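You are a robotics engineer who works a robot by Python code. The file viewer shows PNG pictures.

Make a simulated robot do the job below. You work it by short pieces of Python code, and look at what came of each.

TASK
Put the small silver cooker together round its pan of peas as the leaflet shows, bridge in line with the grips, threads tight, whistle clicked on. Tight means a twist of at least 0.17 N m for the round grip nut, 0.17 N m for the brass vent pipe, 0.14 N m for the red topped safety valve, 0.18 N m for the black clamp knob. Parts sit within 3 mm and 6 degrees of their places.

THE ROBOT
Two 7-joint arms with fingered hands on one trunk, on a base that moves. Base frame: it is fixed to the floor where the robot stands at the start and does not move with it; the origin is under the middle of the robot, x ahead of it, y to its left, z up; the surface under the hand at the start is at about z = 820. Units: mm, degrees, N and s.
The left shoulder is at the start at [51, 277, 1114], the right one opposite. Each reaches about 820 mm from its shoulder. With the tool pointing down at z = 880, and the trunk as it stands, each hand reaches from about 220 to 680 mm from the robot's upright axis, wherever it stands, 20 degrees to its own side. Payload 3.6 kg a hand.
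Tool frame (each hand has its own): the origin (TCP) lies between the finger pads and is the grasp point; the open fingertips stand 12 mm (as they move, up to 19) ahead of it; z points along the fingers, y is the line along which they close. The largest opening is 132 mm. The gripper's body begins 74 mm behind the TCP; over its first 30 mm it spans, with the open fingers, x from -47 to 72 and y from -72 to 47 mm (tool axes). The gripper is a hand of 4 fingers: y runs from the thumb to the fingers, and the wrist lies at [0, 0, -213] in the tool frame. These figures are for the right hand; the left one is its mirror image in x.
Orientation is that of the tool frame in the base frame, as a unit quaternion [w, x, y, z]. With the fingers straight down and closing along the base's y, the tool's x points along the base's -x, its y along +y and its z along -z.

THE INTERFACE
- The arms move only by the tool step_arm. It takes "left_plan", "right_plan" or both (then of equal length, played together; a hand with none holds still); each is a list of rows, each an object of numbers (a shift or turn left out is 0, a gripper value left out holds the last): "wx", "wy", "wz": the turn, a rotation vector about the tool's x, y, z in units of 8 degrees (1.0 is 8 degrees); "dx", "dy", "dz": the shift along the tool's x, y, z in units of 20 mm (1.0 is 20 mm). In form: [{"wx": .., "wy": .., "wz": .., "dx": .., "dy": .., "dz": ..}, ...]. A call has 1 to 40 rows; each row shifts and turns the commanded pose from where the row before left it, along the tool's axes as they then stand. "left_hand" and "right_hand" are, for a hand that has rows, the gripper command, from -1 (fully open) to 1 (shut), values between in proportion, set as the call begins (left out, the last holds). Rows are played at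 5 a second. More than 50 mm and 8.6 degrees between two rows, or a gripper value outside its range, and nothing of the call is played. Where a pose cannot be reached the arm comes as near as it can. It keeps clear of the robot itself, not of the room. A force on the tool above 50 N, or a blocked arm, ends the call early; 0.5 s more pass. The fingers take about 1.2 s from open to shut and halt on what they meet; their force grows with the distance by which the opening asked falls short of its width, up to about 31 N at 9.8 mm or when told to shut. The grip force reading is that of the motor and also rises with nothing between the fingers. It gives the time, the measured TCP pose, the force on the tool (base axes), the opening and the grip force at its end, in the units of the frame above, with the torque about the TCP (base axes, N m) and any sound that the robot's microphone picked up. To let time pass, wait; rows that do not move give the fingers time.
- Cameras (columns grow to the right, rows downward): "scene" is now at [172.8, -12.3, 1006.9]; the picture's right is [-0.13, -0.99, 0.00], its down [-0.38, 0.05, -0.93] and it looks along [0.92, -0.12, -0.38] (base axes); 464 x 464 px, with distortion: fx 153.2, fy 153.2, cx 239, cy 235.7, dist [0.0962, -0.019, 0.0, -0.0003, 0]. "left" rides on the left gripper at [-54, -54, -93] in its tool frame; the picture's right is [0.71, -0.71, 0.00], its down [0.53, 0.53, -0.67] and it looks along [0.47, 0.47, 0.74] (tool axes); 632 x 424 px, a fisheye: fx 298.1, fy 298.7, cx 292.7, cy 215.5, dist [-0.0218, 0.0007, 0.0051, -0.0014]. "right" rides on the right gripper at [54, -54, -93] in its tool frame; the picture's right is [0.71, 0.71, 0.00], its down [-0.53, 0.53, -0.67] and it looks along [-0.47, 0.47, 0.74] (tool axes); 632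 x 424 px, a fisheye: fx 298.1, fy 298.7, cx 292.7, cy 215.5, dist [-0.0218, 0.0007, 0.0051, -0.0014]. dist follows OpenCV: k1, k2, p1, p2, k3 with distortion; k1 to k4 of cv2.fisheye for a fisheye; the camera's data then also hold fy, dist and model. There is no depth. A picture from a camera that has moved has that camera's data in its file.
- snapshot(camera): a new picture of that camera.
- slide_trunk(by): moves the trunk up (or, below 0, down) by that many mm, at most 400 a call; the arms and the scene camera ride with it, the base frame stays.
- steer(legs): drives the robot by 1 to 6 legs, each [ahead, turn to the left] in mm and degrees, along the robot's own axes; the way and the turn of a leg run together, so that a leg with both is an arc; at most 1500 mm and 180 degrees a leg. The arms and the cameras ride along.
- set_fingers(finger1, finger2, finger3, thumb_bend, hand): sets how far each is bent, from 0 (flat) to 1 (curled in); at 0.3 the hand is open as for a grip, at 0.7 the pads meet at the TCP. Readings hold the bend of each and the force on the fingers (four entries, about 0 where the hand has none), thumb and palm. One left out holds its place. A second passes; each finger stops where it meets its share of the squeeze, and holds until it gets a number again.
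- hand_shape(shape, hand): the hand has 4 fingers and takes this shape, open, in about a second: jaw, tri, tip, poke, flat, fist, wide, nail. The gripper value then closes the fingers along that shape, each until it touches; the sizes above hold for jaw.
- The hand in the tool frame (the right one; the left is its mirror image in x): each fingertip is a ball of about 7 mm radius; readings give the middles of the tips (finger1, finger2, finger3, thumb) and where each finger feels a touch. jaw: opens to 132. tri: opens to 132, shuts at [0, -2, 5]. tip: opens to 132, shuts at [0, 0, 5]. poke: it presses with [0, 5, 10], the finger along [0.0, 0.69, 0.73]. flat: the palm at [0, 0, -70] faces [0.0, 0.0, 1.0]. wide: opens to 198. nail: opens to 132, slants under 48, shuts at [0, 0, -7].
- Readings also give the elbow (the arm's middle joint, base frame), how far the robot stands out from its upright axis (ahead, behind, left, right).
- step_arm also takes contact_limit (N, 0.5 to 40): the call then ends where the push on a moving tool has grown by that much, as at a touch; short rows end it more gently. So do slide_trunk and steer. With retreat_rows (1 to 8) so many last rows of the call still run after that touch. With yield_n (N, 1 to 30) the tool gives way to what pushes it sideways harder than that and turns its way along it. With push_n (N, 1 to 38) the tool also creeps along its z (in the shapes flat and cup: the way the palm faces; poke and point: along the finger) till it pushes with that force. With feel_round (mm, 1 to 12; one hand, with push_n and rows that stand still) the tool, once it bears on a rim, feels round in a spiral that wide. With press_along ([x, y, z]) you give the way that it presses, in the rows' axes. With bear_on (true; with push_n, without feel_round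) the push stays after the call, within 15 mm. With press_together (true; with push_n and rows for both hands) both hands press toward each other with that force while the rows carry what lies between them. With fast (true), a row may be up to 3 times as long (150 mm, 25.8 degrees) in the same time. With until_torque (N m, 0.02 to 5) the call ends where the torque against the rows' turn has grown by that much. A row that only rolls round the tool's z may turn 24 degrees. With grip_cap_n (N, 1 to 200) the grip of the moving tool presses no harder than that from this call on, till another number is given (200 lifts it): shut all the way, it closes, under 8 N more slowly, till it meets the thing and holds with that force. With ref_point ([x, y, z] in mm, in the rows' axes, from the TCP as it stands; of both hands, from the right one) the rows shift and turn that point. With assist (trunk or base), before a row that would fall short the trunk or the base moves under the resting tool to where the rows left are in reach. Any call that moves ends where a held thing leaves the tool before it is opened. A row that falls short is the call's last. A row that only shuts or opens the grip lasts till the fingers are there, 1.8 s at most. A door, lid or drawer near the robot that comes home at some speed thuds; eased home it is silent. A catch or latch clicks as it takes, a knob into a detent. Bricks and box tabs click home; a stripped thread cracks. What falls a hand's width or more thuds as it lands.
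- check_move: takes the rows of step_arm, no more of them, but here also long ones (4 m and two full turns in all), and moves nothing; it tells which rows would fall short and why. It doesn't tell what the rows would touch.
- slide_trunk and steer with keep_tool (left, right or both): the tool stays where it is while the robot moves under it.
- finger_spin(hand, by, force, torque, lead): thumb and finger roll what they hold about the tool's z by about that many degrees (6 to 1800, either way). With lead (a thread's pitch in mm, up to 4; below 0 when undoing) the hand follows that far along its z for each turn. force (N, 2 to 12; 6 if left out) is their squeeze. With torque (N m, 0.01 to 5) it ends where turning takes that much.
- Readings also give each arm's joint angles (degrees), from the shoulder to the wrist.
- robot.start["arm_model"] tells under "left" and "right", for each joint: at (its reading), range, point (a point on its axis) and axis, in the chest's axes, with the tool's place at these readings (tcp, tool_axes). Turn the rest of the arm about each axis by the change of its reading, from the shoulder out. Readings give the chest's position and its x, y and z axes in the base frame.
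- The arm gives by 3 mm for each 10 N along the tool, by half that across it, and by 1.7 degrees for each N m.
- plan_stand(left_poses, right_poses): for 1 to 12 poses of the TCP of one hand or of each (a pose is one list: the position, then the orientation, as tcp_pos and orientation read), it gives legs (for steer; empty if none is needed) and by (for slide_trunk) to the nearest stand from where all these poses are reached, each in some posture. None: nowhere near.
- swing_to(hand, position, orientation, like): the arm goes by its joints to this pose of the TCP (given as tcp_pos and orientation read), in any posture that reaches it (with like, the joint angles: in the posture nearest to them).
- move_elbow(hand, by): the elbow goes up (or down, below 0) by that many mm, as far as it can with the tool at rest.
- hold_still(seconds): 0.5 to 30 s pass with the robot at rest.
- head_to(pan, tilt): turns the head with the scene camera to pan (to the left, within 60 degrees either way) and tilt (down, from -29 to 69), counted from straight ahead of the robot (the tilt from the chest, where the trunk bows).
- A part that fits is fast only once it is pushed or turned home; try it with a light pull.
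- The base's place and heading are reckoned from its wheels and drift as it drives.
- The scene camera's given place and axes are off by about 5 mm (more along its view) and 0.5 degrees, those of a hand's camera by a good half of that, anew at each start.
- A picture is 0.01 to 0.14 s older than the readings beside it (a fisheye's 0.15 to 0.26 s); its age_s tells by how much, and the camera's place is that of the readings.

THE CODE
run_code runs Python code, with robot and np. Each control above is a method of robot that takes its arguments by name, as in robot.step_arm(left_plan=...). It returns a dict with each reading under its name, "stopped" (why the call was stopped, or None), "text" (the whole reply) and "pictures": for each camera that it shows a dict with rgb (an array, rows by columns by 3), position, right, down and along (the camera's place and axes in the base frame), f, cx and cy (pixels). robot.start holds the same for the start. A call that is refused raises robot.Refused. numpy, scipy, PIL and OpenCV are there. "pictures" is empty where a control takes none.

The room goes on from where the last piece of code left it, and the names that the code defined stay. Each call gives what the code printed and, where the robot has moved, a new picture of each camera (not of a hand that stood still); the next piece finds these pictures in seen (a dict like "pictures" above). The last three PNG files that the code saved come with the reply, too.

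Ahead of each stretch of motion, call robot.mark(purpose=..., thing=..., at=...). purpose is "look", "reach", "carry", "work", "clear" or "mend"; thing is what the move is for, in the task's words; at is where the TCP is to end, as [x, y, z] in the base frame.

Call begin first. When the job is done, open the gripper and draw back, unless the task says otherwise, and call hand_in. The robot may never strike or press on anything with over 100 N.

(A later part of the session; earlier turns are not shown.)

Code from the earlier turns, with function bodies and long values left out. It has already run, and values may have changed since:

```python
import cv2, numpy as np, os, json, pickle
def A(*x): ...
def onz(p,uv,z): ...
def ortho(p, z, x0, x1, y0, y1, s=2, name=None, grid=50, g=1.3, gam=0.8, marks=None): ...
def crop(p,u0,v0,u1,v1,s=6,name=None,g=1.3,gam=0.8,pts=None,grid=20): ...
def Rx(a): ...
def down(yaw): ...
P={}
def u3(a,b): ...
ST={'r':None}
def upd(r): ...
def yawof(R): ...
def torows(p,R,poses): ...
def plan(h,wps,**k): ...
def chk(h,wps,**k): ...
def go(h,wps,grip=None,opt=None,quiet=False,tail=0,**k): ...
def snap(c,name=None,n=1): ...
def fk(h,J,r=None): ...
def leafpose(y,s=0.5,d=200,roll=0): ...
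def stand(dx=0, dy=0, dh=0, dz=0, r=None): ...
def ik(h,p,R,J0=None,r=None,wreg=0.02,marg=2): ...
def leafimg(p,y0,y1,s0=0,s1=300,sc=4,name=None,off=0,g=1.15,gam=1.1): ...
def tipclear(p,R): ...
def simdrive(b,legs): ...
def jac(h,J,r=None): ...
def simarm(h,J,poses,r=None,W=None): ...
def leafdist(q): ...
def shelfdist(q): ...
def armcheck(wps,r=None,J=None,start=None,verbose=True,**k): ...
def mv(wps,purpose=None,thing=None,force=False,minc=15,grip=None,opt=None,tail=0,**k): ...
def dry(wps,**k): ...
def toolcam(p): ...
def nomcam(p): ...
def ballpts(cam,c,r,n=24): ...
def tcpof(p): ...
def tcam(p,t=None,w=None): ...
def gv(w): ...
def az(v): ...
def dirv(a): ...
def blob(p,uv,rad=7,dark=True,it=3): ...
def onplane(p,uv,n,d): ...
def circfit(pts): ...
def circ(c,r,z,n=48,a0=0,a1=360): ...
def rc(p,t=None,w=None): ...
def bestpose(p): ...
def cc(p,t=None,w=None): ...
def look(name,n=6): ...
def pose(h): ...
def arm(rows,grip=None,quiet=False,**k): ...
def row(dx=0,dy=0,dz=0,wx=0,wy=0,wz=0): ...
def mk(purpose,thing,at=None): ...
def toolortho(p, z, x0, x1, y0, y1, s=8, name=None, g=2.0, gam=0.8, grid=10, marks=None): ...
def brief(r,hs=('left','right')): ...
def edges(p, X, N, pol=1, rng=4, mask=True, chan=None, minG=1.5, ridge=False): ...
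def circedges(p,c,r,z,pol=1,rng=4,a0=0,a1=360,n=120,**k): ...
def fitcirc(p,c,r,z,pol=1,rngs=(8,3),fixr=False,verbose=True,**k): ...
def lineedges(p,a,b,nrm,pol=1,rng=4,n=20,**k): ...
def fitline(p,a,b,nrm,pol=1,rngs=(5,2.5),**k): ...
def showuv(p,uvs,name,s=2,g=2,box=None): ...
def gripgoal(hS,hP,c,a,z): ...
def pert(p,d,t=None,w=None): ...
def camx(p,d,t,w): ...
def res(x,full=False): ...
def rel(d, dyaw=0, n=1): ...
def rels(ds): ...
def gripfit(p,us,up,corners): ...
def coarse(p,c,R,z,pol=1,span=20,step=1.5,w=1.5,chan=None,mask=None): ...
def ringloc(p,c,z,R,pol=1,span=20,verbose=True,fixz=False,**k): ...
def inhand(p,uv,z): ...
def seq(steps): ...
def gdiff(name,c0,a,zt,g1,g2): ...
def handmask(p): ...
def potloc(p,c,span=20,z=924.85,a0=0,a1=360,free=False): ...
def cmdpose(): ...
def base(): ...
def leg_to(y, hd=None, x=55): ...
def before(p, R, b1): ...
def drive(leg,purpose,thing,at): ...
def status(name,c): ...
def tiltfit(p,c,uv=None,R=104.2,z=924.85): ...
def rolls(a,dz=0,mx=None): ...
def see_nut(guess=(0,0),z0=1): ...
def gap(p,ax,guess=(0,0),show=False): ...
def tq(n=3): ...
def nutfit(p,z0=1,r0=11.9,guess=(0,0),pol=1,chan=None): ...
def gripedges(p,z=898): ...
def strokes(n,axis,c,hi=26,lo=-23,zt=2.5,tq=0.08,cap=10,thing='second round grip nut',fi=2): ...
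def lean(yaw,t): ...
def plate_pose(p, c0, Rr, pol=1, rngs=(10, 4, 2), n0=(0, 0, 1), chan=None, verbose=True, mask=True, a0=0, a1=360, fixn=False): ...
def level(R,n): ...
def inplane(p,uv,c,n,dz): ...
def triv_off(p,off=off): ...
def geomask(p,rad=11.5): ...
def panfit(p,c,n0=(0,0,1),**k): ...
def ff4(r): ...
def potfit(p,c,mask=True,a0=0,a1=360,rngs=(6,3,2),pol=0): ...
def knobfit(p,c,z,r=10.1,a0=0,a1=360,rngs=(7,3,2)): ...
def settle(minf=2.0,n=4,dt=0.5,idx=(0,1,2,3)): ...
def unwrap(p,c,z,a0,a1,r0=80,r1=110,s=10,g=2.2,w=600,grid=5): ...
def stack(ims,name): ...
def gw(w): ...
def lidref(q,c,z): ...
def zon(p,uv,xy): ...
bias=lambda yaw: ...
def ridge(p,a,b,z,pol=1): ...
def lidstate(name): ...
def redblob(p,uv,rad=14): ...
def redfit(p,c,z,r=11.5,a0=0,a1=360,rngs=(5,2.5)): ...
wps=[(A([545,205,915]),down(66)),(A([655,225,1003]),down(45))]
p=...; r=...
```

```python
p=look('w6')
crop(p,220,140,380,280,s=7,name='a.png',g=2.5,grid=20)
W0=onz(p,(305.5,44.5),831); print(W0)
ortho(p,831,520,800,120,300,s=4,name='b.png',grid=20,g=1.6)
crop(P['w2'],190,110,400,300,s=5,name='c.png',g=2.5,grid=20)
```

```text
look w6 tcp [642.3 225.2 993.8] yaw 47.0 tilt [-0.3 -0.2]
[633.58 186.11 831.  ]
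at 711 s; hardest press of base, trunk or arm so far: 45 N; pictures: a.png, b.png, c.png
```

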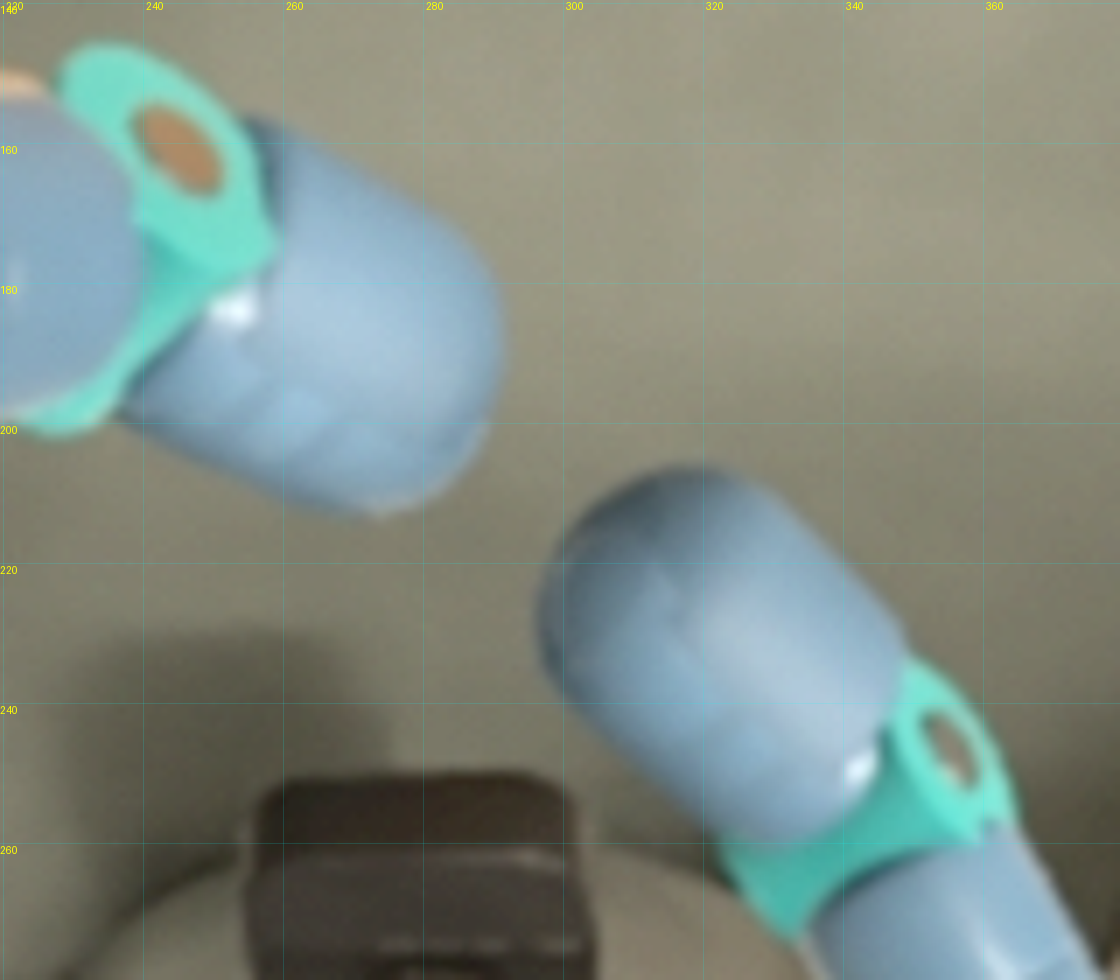

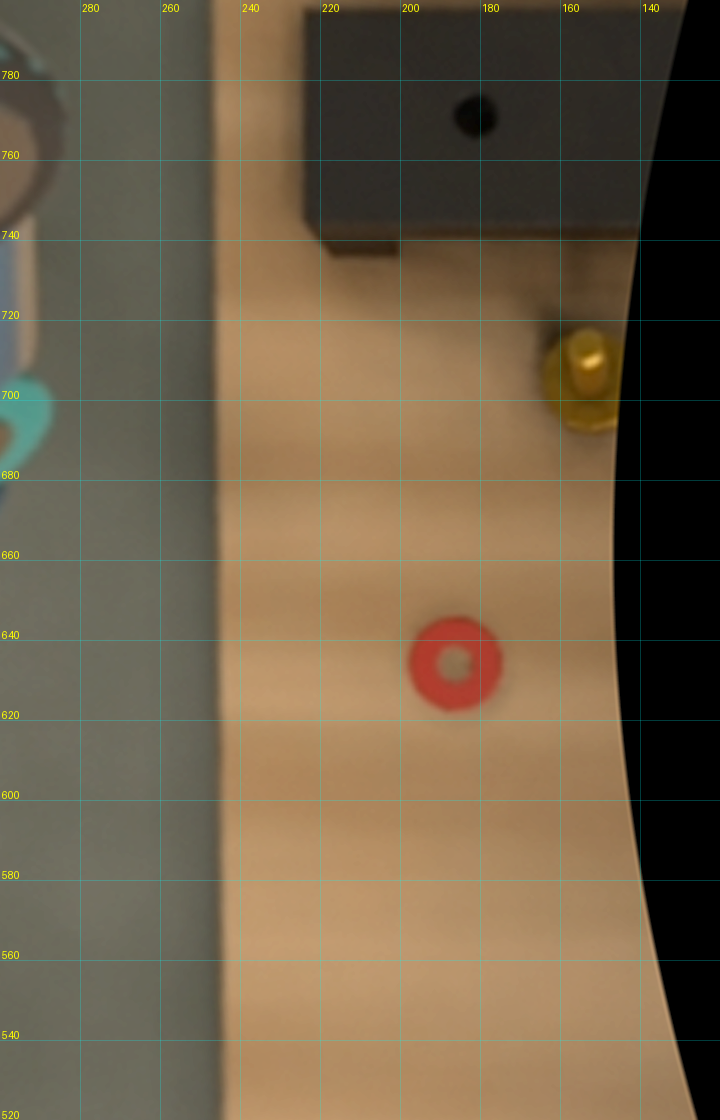

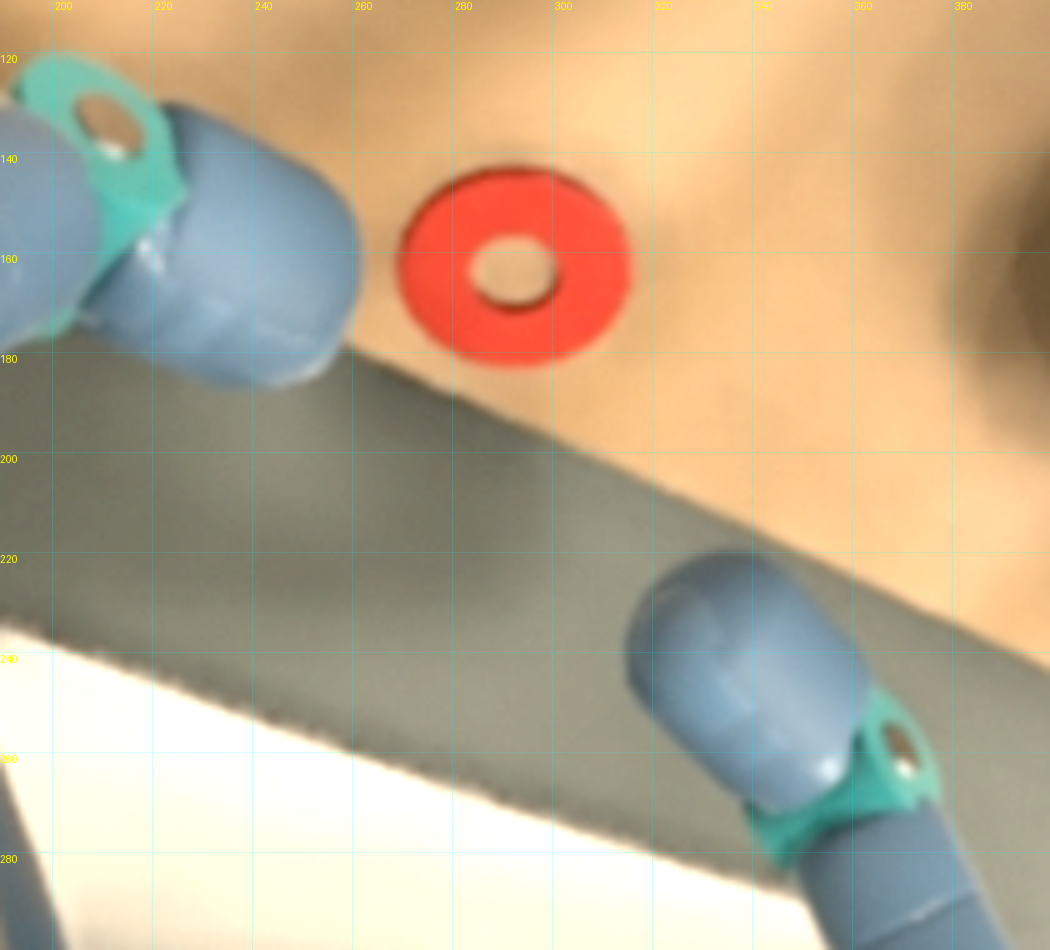

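```python
mk('mend','red washer',[W0[0],W0[1],866])
r=upd(robot.hand_shape(shape='jaw',hand='right')); brief(r,'right')
wps=[(A([W0[0],W0[1]+5,915]),down(26)),(A([W0[0],W0[1],868]),down(20))]
r=mv(wps,'mend','red washer',grip=gv(34),step=30,opt=dict(grip_cap_n=6))
r=upd(robot.hold_still(seconds=0.6))
p=look('w7'); tp=p['tp']
brief(ST['r'],'right')
ortho(p,831,tp[0]-40,tp[0]+40,tp[1]-40,tp[1]+40,s=10,name='a.png',grid=10,g=1.5)
```

```text
t 711.6 base [40.0, -121.2, 90.0] trunk -497.0
  right p [643.1, 225.8, 993.8] yaw 47.1 tilt [-0.2 -0.1] F [0.5, 0.2, 0.0] T [0.0, -0.01, 0.02] w 126.8 g 0.2 jaw
     ff [0.1, 0.0, 0.1, 0.0, 0.0, 0.1] tips [[74.2, 0.3, 4.4], [0.5, 67.1, 6.8], [-70.5, 0.7, 7.5], [0.1, -68.5, 6.2]] J [ 77 105 -98  95 106 -67 -46] elb z 1315.3
clear: shelf 116 leaflet arm 99 hand 101 | elbow z 1282..1311 end [ 622.  -21. 1283.] J [  65.   99. -107.   97.  102.  -44.  -15.] err 0.0
t 713.3 base [40.0, -121.2, 90.0] trunk -497.0
  right p [632.3, 187.5, 868.8] yaw 19.9 tilt [-0.1 -0.2] F [-0.8, 0.9, -0.1] T [-0.04, 0.03, -0.02] w 41.1 g 4.4 jaw
     ff [0.0, 0.1, 0.0, 0.1, 0.0, 0.1] tips [[26.2, 0.3, 6.3], [-0.5, 26.2, 6.7], [-27.0, -0.1, 5.4], [-0.1, -31.1, 5.6]] J [  63   99 -105   98  101  -45  -15] elb z 1282.5
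  look w7 tcp [632.  186.4 869. ] yaw 20.0 tilt [ 0.  -0.2]
t 714.0 base [40.0, -121.2, 90.0] trunk -497.0
  right p [632.1, 187.1, 869.3] yaw 19.9 tilt [ 0.  -0.2] F [-0.8, 0.7, -0.1] T [-0.05, -0.05, 0.03] w 35.2 g 0.1 jaw
     ff [0.0, 0.0, 0.0, 0.0, 0.0, 0.0] tips [[23.2, -0.4, 4.8], [-0.2, 22.4, 4.9], [-23.4, 0.0, 4.6], [0.1, -24.9, 5.9]] J [  63   99 -105   98  101  -45  -15] elb z 1283.7
  >> left_mean force: [-0.01, 0.12, 0.24]
  >> right_mean force: [0.41, 0.09, -0.16]
at 714 s; hardest press of base, trunk or arm so far: 45 N; pictures: scene, right, a.png
```

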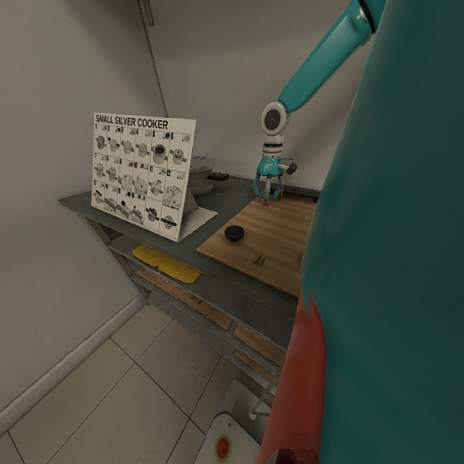

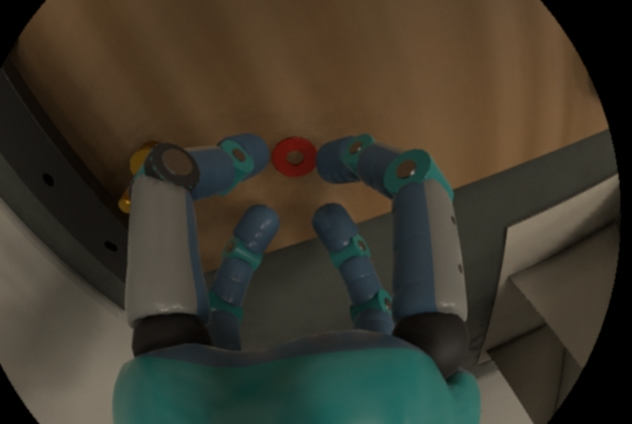

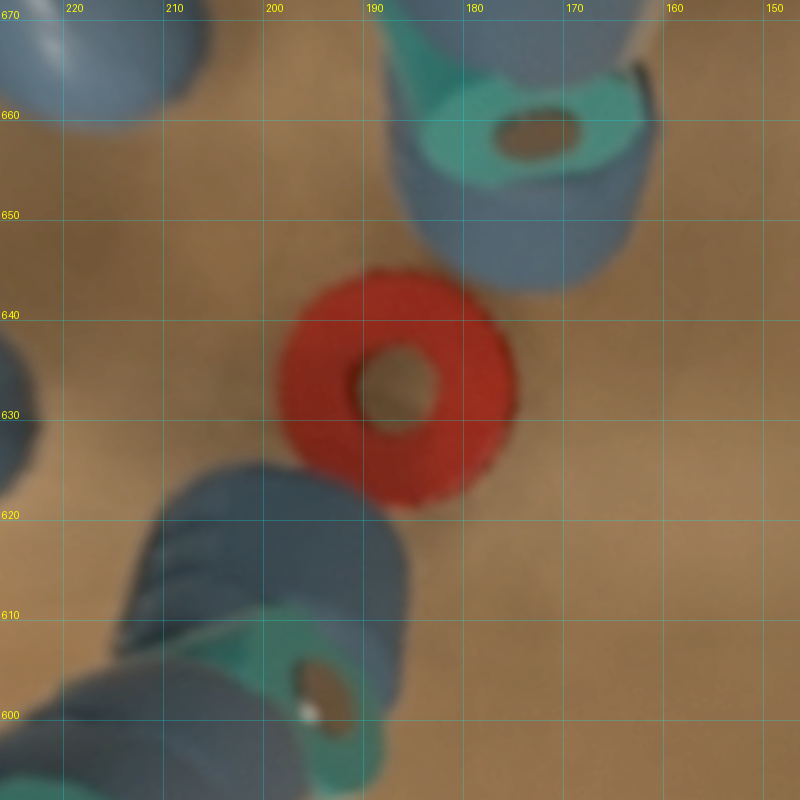

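```python
tgt=A([633.7,188.2,845])
p0,R0=pose('right'); d=tgt-p0
mk('mend','red washer',[633.7,188.2,841])
r=arm(seq([(d[0]*0.6,d[1]*0.6,-10),(d[0]*0.4,d[1]*0.4,-8),(0,0,-4),(0,0,d[2]+22)])+[row()]*9,push_n=5)
p=look('w8'); tp=p['tp']
ortho(p,831,tp[0]-40,tp[0]+40,tp[1]-40,tp[1]+40,s=10,name='a.png',grid=10,g=1.8)
```

```text
t 716.7 base [40.0, -121.2, 90.0] trunk -497.0
  right p [633.8, 189.9, 843.9] yaw 20.0 tilt [0.1 0. ] F [0.7, 0.0, 7.0] T [0.04, 0.01, 0.02] w 33.7 g 0.0 jaw
     ff [1.8, 2.2, 2.3, 0.0, 0.1, 0.0] tips [[23.2, -0.4, 4.8], [-0.4, 23.0, 5.6], [-23.4, 0.0, 4.6], [0.2, -23.8, 5.7]] J [  60   96 -105   95  101  -42  -15] elb z 1269.8
  >> left_mean force: [0.1, -0.26, 0.12]
  >> right_mean force: [0.07, 0.04, 6.15]
  >> right_touch: [[21.6, -0.3, 13.7], [-0.3, 22.3, 13.2], [-22.7, 0.4, 12.8], -]
  look w8 tcp [633.3 189.  842.8] yaw 20.0 tilt [0.1 0. ]
at 717 s; hardest press of base, trunk or arm so far: 45 N; pictures: scene, right, a.png
```

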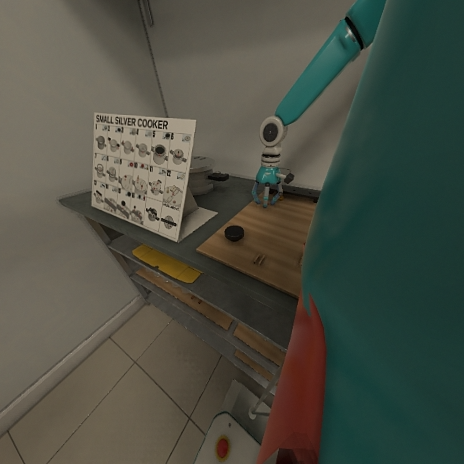

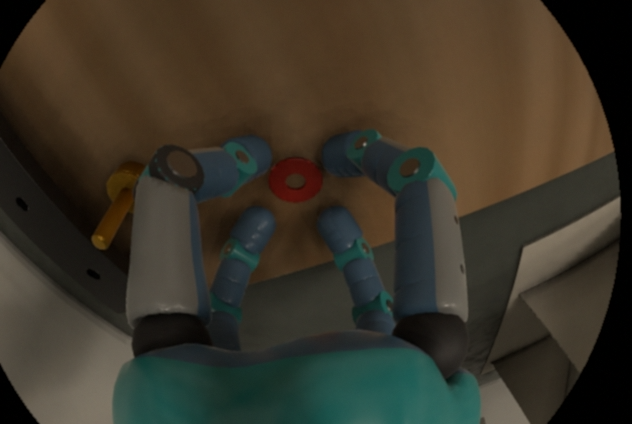

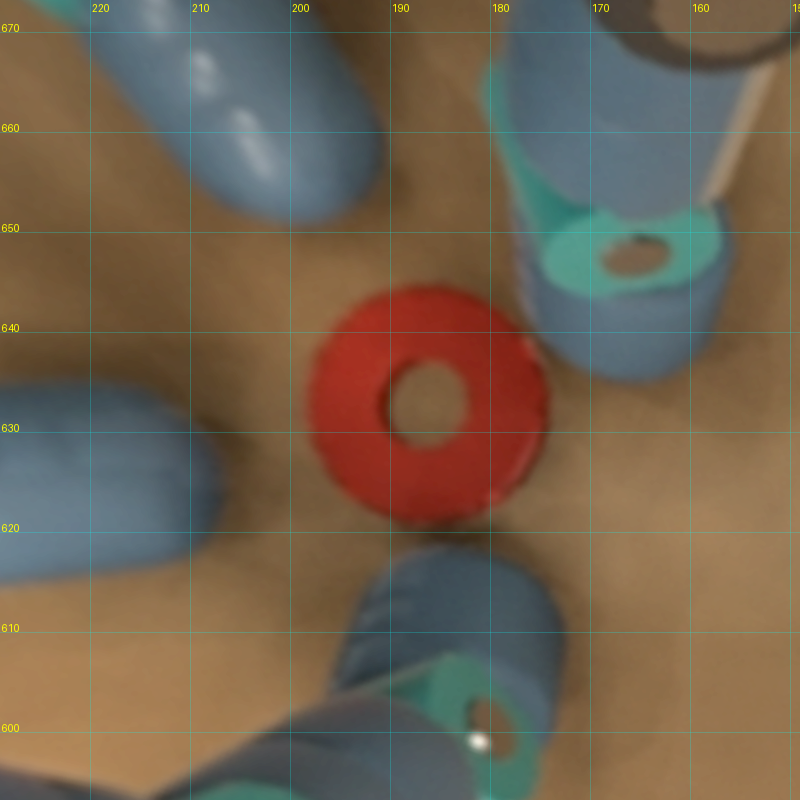

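```python
W0=A([632.9,186.4])
r=mv([(A([633,187,868]),down(28)),(A([633,187,890]),down(95))],'mend','red washer',step=25)
r=upd(robot.hand_shape(shape='nail',hand='right')); brief(r,'right')
r=arm([row()]*3+seq([(0,0,-5)]*2+[(0,0,-10)]*3),grip=gv(33),grip_cap_n=6)
r=upd(robot.hold_still(seconds=0.6))
p=look('w9'); tp=p['tp']
brief(ST['r'],'right')
ortho(p,831,tp[0]-40,tp[0]+40,tp[1]-40,tp[1]+40,s=10,name='a.png',grid=10,g=1.5)
```

```text
clear: shelf 138 leaflet arm 105 hand 138 | elbow z 1273..1289 end [ 622.  -34. 1290.] J [  62.  102. -101.   99.  101.  -48.  -90.] err 0.0
t 719.4 base [40.0, -121.2, 90.0] trunk -497.0
  right p [634.8, 185.3, 888.5] yaw 95.0 tilt [-0.1 -0.1] F [1.4, -0.1, -0.4] T [0.01, -0.02, 0.04] w 34.1 g 0.1 jaw
     ff [0.0, 0.0, 0.0, 0.0, 0.1, 0.0] tips [[24.3, 0.5, 6.1], [0.0, 24.0, 5.2], [-23.8, -0.8, 5.2], [0.2, -23.8, 5.7]] J [ 59 102 -97  99 101 -49 -90] elb z 1290.9
t 720.3 base [40.0, -121.2, 90.0] trunk -497.0
  right p [634.7, 185.5, 888.5] yaw 94.9 tilt [-0.1 -0.1] F [0.1, 0.6, 0.1] T [0.01, 0.04, 0.01] w 126.7 g 0.0 nail
     ff [0.0, 0.0, 0.0, 0.0, 0.0, 0.0] tips [[90.0, -0.4, -4.9], [0.7, 70.7, 6.8], [-88.7, 1.1, -3.9], [0.1, -70.0, 5.8]] J [ 59 102 -97  99 101 -49 -90] elb z 1290.9
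t 724.2 base [40.0, -121.2, 90.0] trunk -497.0
  right p [632.6, 184.5, 848.5] yaw 94.9 tilt [-0.1 -0.1] F [-0.8, 0.1, -0.5] T [-0.01, 0.03, -0.01] w 33.0 g 0.0 nail
     ff [0.0, 0.0, 0.1, 0.0, 0.0, 0.0] tips [[96.2, -0.2, -8.9], [0.1, 22.9, -7.6], [-92.8, 0.2, -7.6], [0.1, -23.0, -7.1]] J [  58   97 -102   96  100  -43  -90] elb z 1272.2
  look w9 tcp [632.7 184.6 848.1] yaw 95.0 tilt [-0.1 -0.1]
t 724.8 base [40.0, -121.2, 90.0] trunk -497.0
  right p [632.7, 184.6, 848.3] yaw 94.9 tilt [-0.1 -0.1] F [0.5, -0.9, 0.0] T [0.0, 0.04, 0.02] w 33.0 g 0.1 nail
     ff [0.0, 0.0, 0.0, 0.0, 0.1, 0.0] tips [[96.2, -0.2, -8.9], [0.1, 22.9, -7.6], [-92.8, 0.2, -7.6], [0.1, -23.0, -7.1]] J [  58   97 -102   96  100  -43  -90] elb z 1270.8
  >> left_mean force: [0.27, 0.03, -0.05]
  >> right_mean force: [0.2, -0.15, -0.36]
at 725 s; hardest press of base, trunk or arm so far: 45 N; pictures: scene, right, a.png
```

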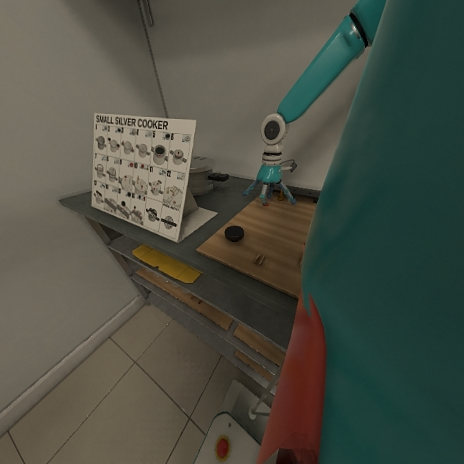

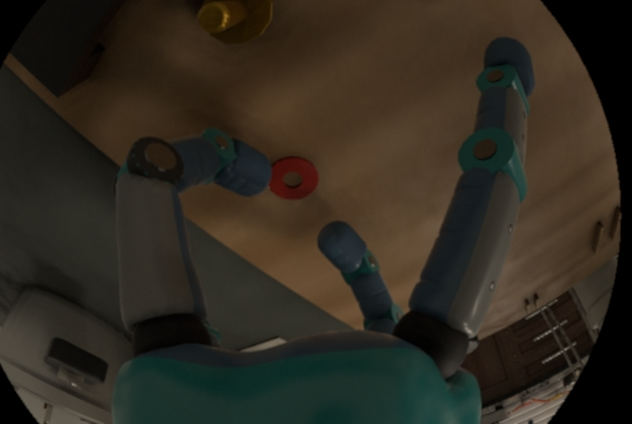

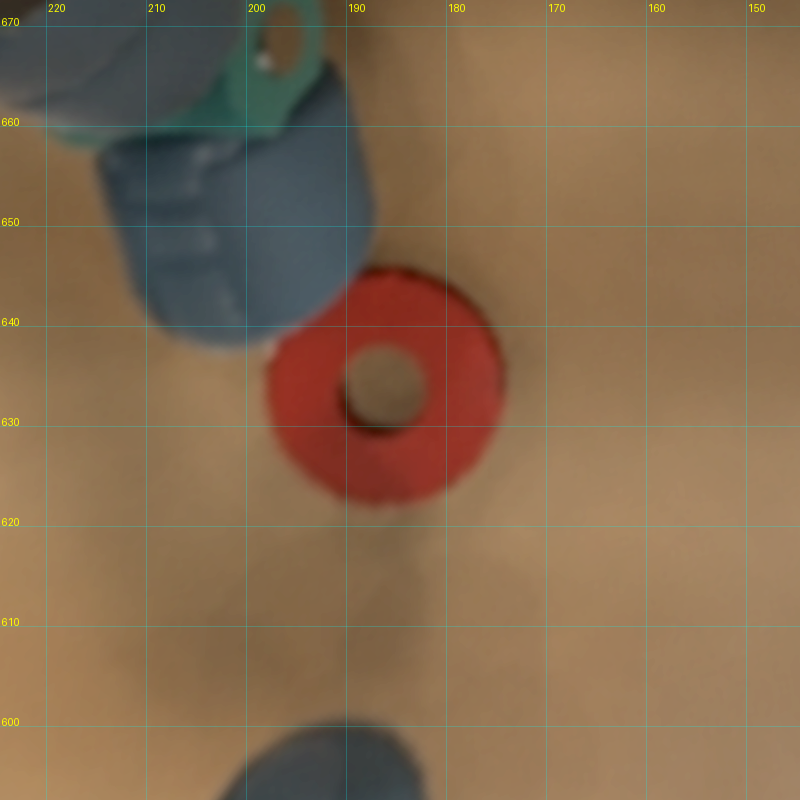

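```python
tgt=A([633.1,186.8,833])
p0,R0=pose('right'); d=tgt-p0
mk('mend','red washer',[633.1,186.8,829])
r=arm(seq([(d[0]*0.7,d[1]*0.7,-7),(d[0]*0.3,d[1]*0.3,-5),(0,0,d[2]+12)])+[row()]*8,push_n=4.5)
p=look('w10'); tp=p['tp']
ortho(p,831,tp[0]-40,tp[0]+40,tp[1]-40,tp[1]+40,s=10,name='a.png',grid=10,g=1.8)
```

```text
t 727.2 base [40.0, -121.2, 90.0] trunk -497.0
  right p [632.8, 187.7, 829.1] yaw 94.9 tilt [-0.   0.2] F [-1.7, 0.1, 5.2] T [0.05, 0.01, -0.01] w 32.4 g 0.0 nail
     ff [0.1, 2.5, 0.0, 0.0, 2.0, 0.1] tips [[96.2, -0.2, -8.9], [0.1, 22.9, -7.6], [-92.8, 0.2, -7.6], [0.1, -23.0, -7.1]] J [  56   94 -102   93  101  -41  -90] elb z 1257.1
  >> left_mean force: [-0.03, 0.0, -0.04]
  >> right_mean force: [0.2, 0.46, 4.69]
  >> right_touch: [-, [0.3, 19.9, 0.1], -, [-0.2, -21.2, 0.2]]
  look w10 tcp [632.4 187.2 829.4] yaw 95.0 tilt [-0.   0.1]
at 727 s; hardest press of base, trunk or arm so far: 45 N; pictures: scene, right, a.png
```

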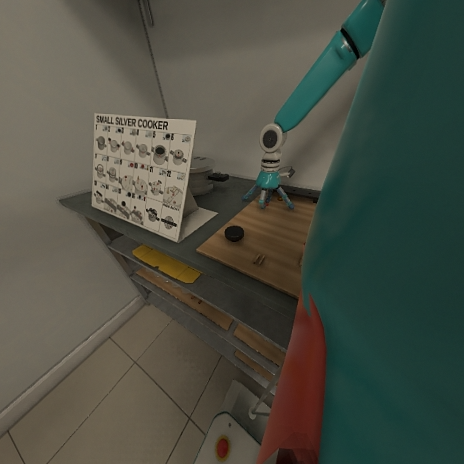

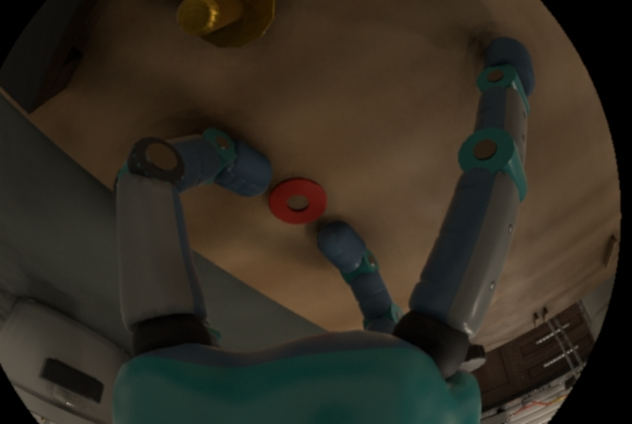

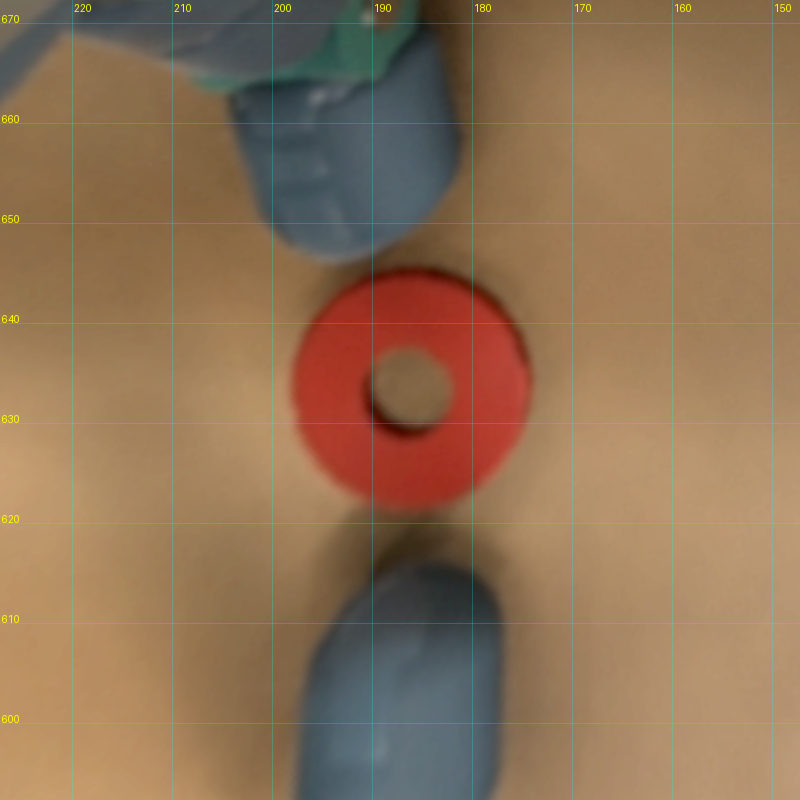

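```python
mk('mend','red washer',[632.8,187.2,829])
r=arm([row()]*8,grip=1,grip_cap_n=6,push_n=8)
p=look('w11'); 
crop(p,200,130,400,290,s=5,name='a.png',g=2.2,grid=20)
r=upd(robot.hold_still(seconds=0.5)); brief(r,'right')
```

```text
t 729.8 base [40.0, -121.2, 90.0] trunk -497.0
  right p [633.8, 188.2, 829.0] yaw 94.9 tilt [ 0.1 -0.4] F [-1.5, -0.9, 9.8] T [-0.23, -0.09, -0.01] w 19.5 g 5.8 nail
     ff [2.8, 7.6, 0.5, 0.1, 7.1, 0.0] tips [[92.3, 0.6, -4.3], [0.2, 14.8, -8.3], [-80.5, 0.3, 1.8], [0.2, -15.7, -8.5]] J [  56   94 -102   93  101  -41  -90] elb z 1258.2
  >> left_mean force: [-0.01, -0.1, 0.13]
  >> right_mean force: [-0.73, -0.03, 8.02]
  >> right_touch: [[92.8, 0.0, -0.2], [2.3, 12.1, -2.0], [-79.8, 0.6, 7.4], [-0.6, -11.6, -2.3]]
  look w11 tcp [633.5 188.  828.9] yaw 94.9 tilt [ 0.1 -0.3]
t 730.3 base [40.0, -121.2, 90.0] trunk -497.0
  right p [633.8, 188.2, 829.1] yaw 94.9 tilt [ 0.1 -0.4] F [0.2, -0.3, 8.6] T [-0.22, -0.02, -0.04] w 19.5 g 5.6 nail
     ff [3.5, 7.1, 0.9, 0.0, 6.9, 0.1] tips [[92.3, 0.6, -4.3], [0.2, 14.8, -8.3], [-77.9, -0.2, 2.3], [0.2, -15.7, -8.5]] J [  56   94 -102   93  101  -41  -90] elb z 1258.2
  >> left_mean force: [0.34, -0.24, -0.11]
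  >> right_mean force: [-0.72, -0.49, 9.13]
  >> right_touch: [[91.7, -0.2, -0.1], [2.5, 10.6, -1.7], [-78.4, 0.1, 8.2], [-1.4, -11.8, -1.6]]
at 730 s; hardest press of base, trunk or arm so far: 45 N; pictures: scene, right, a.png
```

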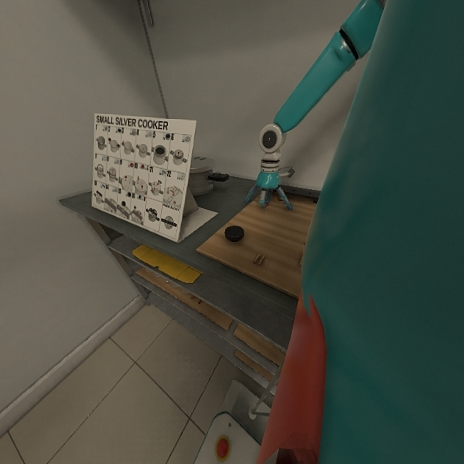

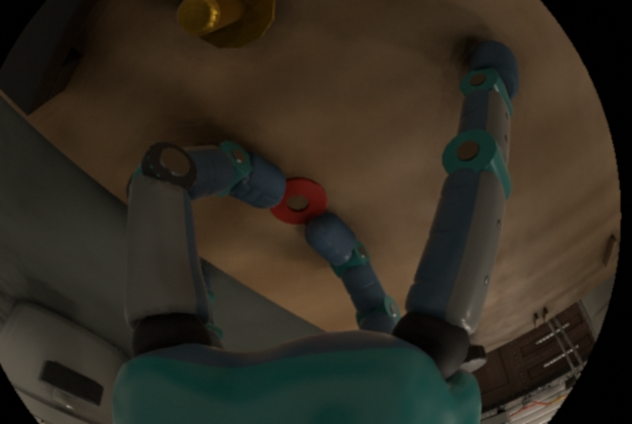

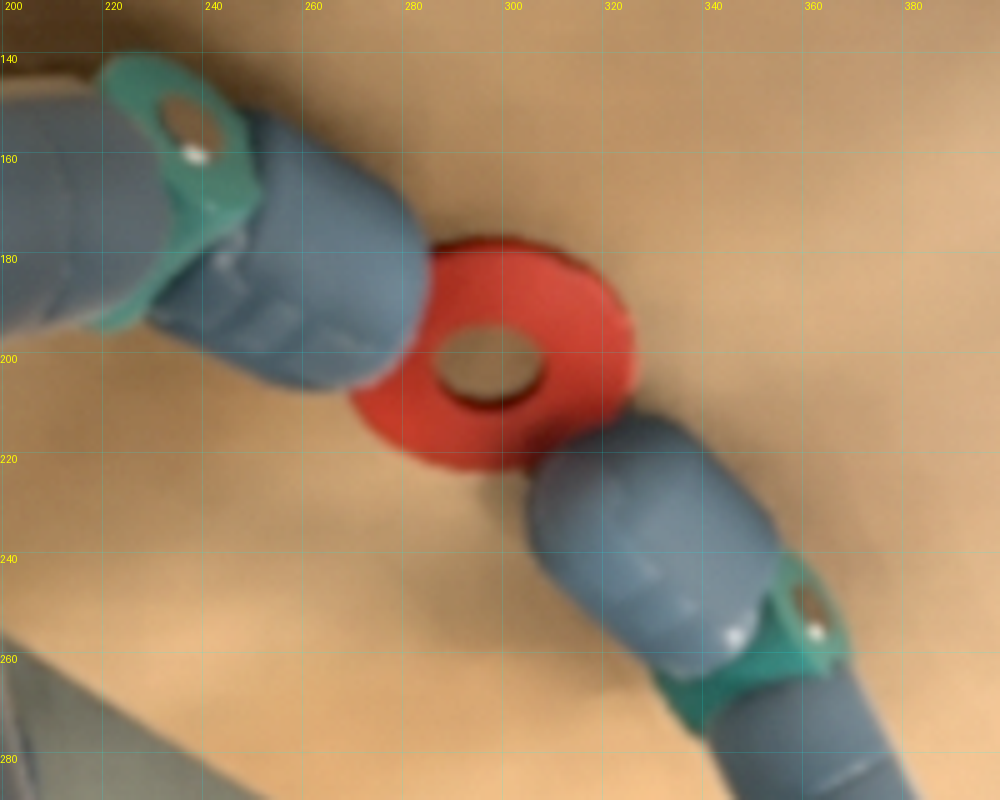

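```python
r=arm([row()]*7,grip=gv(26),grip_cap_n=6,push_n=7)
p=look('w12'); 
crop(p,200,130,400,290,s=5,name='a.png',g=2.2,grid=20)
r=upd(robot.hold_still(seconds=0.5)); brief(r,'right')
```

```text
t 732.5 base [40.0, -121.2, 90.0] trunk -497.0
  right p [633.7, 188.2, 829.0] yaw 94.9 tilt [ 0.  -0.3] F [-1.3, -0.1, 6.3] T [-0.2, -0.05, -0.03] w 25.8 g 0.0 nail
     ff [2.8, 1.5, 0.9, 0.0, 1.3, 0.1] tips [[92.1, -0.8, -6.5], [1.1, 18.2, -7.2], [-77.9, -0.2, 2.3], [0.0, -19.2, -8.0]] J [  56   94 -102   93  101  -41  -90] elb z 1258.2
  >> left_mean force: [0.09, -0.17, 0.1]
  >> right_mean force: [0.13, -0.23, 5.94]
  >> right_touch: [[91.2, 0.2, -1.3], [-0.4, 17.7, -0.6], [-77.3, 0.2, 8.4], [0.1, -19.3, -0.5]]
  look w12 tcp [633.2 188.4 828.9] yaw 94.9 tilt [ 0.1 -0.2]
t 733.0 base [40.0, -121.2, 90.0] trunk -497.0
  right p [633.8, 188.3, 829.2] yaw 94.9 tilt [ 0.  -0.3] F [1.4, -0.6, 7.4] T [-0.18, -0.02, 0.01] w 25.2 g 0.0 nail
     ff [2.4, 1.4, 0.5, 0.0, 2.7, 0.0] tips [[92.1, -0.8, -6.5], [0.6, 18.1, -6.7], [-77.9, -0.2, 2.3], [0.0, -19.6, -7.0]] J [  56   94 -102   93  101  -41  -90] elb z 1258.2
  >> left_mean force: [0.17, 0.17, -0.13]
  >> right_mean force: [0.48, -0.41, 6.61]
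  >> right_touch: [[92.1, 0.2, 0.3], [0.2, 18.0, -1.3], [-77.4, 0.0, 9.5], [0.2, -19.8, 0.0]]
at 733 s; hardest press of base, trunk or arm so far: 45 N; pictures: scene, right, a.png
```

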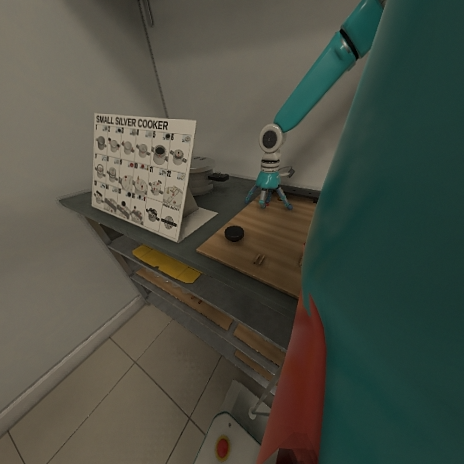

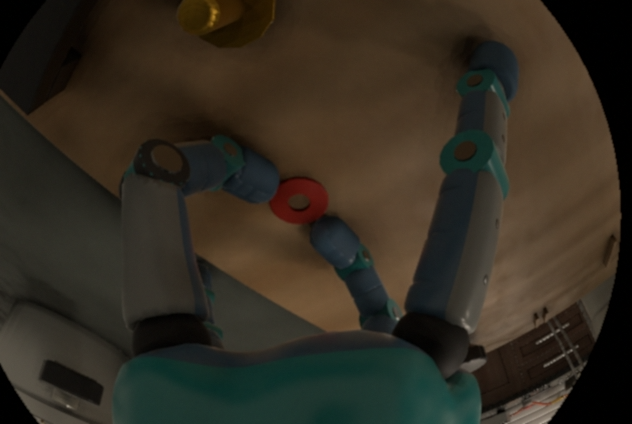

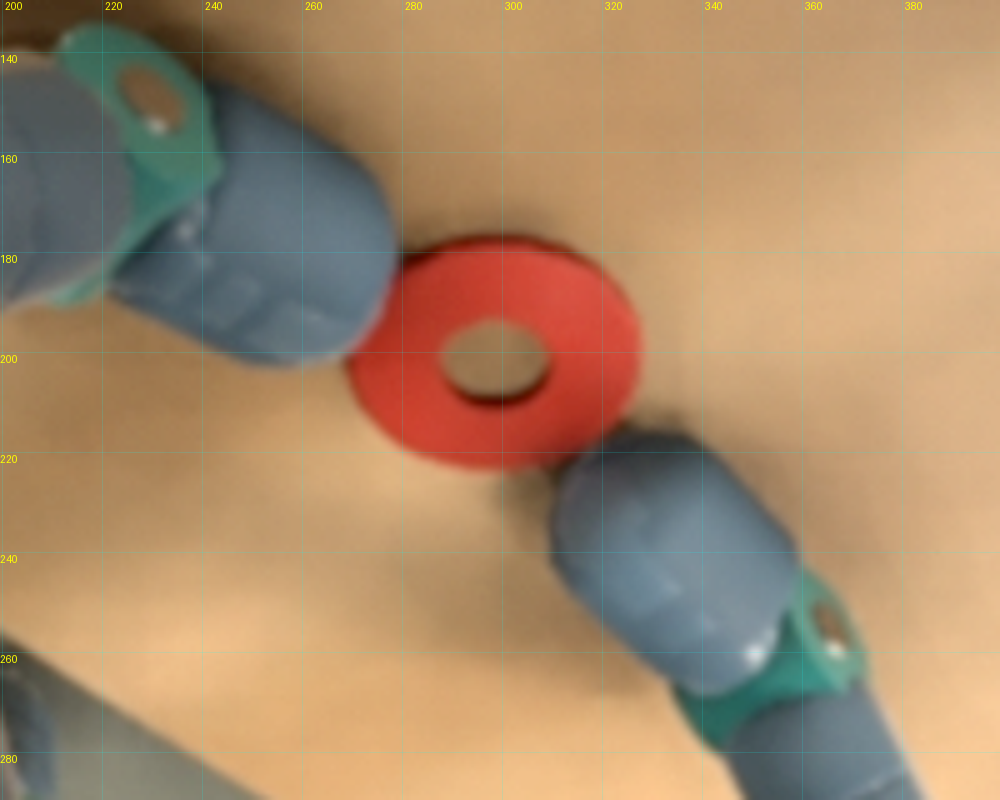

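```python
r=arm([row()]*7,grip=1,grip_cap_n=3.5,push_n=9)
p=look('w13'); 
crop(p,200,130,400,290,s=5,name='a.png',g=2.2,grid=20)
def holeuv(p,uv0=(297,202)):
    im=p['rgb'].astype(float); red=(im[...,0]+5)/(im[...,1]+im[...,2]+10)
    u0,v0=int(uv0[0]),int(uv0[1])
    yy,xx=np.mgrid[v0-14:v0+15,u0-17:u0+18]
    sub=red[v0-14:v0+15,u0-17:u0+18]
    c=A(uv0,float) if False else np.array(uv0,float)
    for it in range(4):
        m=((xx-c[0])/14.0)**2+((yy-c[1])/11.5)**2<1
        hi=np.percentile(sub[m],90); lo=np.percentile(sub[m],10)
        w=np.clip((hi-sub)/(hi-lo)-0.3,0,0.4)*m
        c=np.array([(w*xx).sum(),(w*yy).sum()])/w.sum()
    return c
for n in ['w4','w5','w11','w12','w13']: print(n,holeuv(P[n]))
```

```text
t 734.8 base [40.0, -121.2, 90.0] trunk -497.0
  right p [633.4, 188.6, 828.9] yaw 94.9 tilt [ 0.  -0.3] F [0.0, 0.1, 8.5] T [-0.25, -0.01, 0.0] w 19.8 g 3.5 nail
     ff [2.6, 6.1, 0.1, 0.1, 4.9, 0.0] tips [[92.1, -0.8, -6.5], [0.1, 15.1, -7.6], [-87.0, 0.1, -1.9], [0.3, -15.9, -7.9]] J [  56   94 -102   93  101  -41  -90] elb z 1255.2
  >> left_mean force: [0.1, -0.05, 0.03]
  >> right_mean force: [-0.41, 0.05, 8.65]
  >> right_touch: [[92.0, -0.1, -1.1], [0.4, 12.4, -2.0], -, [-1.0, -12.9, -1.8]]
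  look w13 tcp [633.2 188.5 828.9] yaw 94.9 tilt [ 0.1 -0.2]
w4 [296.5  200.48]
w5 [296.71 200.47]
w11 [297.12 201.84]
w12 [298.36 201.11]
w13 [298.95 200.9 ]
at 735 s; hardest press of base, trunk or arm so far: 45 N; pictures: scene, right, a.png
```

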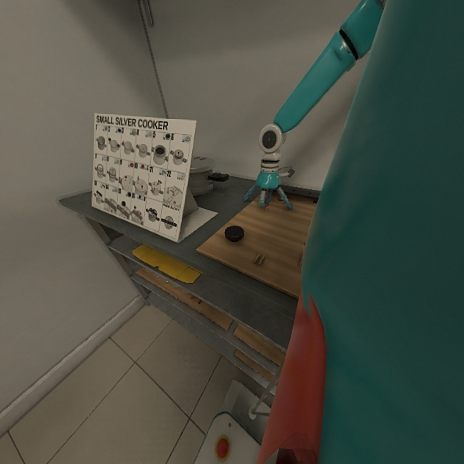

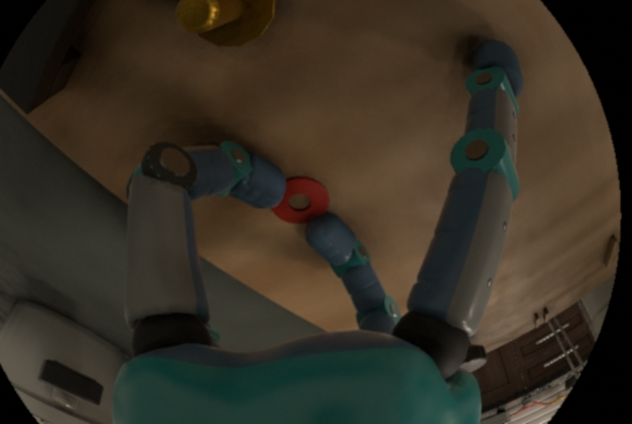

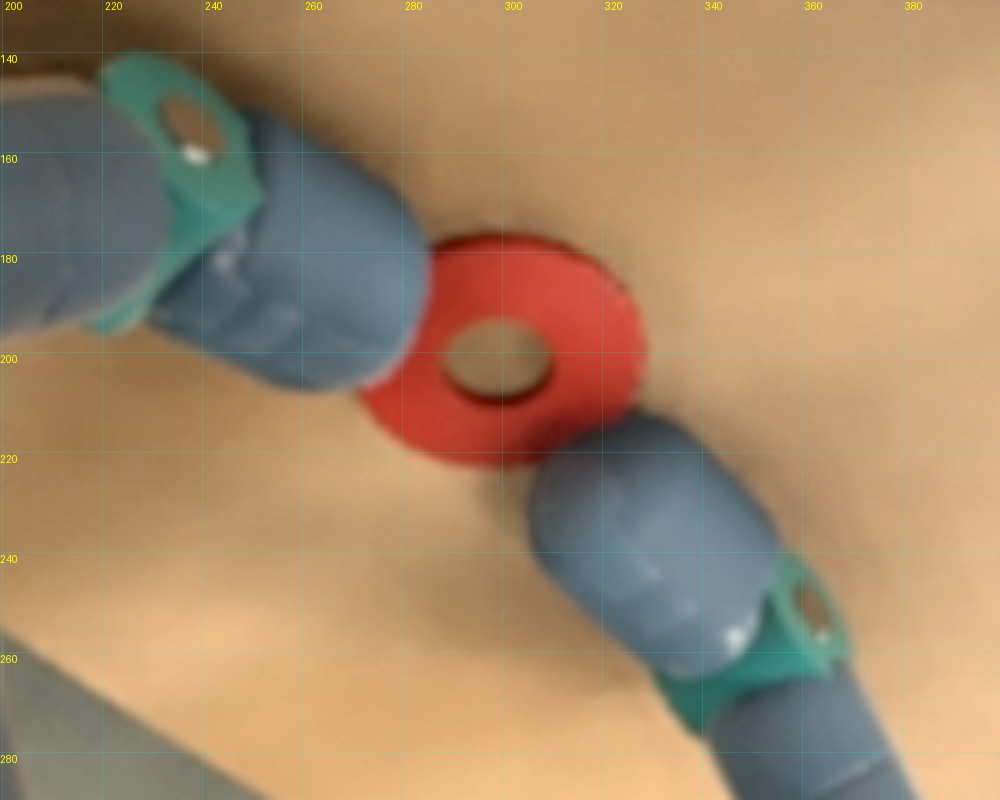

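```python
mk('carry','red washer',[633.5,188.5,837])
r=arm(seq([(0,0,3),(0,0,4),(0,0,4)]))
for i in range(3):
    p=look('w14_%d'%i); print(holeuv(p,(299,201)), ST['r']['time_s'])
    r=upd(robot.hold_still(seconds=1.0)); print(r['right_fingertips'],ff4(r),r['right_width'],r['right_grip_force'])
crop(p,200,130,400,290,s=5,name='a.png',g=2.2,grid=20)
```

```text
t 735.8 base [40.0, -121.2, 90.0] trunk -498.0
  right p [631.9, 188.1, 835.1] yaw 94.9 tilt [ 0.  -0.2] F [0.1, 0.0, -0.6] T [-0.05, 0.06, 0.02] w 18.4 g 3.5 nail
     ff [0.0, 2.5, 0.0, 0.0, 2.4, 0.0] tips [[87.8, -0.5, -2.5], [0.3, 15.2, -7.3], [-84.9, -0.4, -1.5], [-0.3, -15.9, -7.2]] J [  56   95 -101   94  100  -42  -89] elb z 1263.1
  >> right_touch: [-, [2.6, 10.0, -1.3], -, [-0.5, -12.3, -1.3]]
  look w14_0 tcp [632.  188.2 835.3] yaw 95.0 tilt [-0.1 -0.1]
[298.47 199.67] 735.8
[[87.8, -0.5, -2.5], [0.3, 15.2, -7.3], [-84.9, -0.4, -1.5], [-0.3, -15.9, -7.2]] [0.  2.4 0.  2.4] 18.4 3.5
  look w14_1 tcp [632.4 188.2 835.3] yaw 95.0 tilt [-0.1 -0. ]
[298.91 199.77] 736.8
[[87.8, -0.5, -2.5], [0.3, 15.2, -7.3], [-84.9, -0.4, -1.5], [-0.3, -15.9, -7.2]] [0.  2.4 0.  2.3] 18.4 2.9
  look w14_2 tcp [632.1 188.3 835.2] yaw 95.0 tilt [-0.1 -0. ]
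[298.83 199.71] 737.8
[[87.8, -0.5, -2.5], [0.3, 15.2, -7.3], [-84.9, -0.4, -1.5], [-0.3, -15.9, -7.2]] [0.  2.5 0.1 2.3] 18.4 3.3
at 739 s; hardest press of base, trunk or arm so far: 45 N; pictures: scene, right, a.png
```

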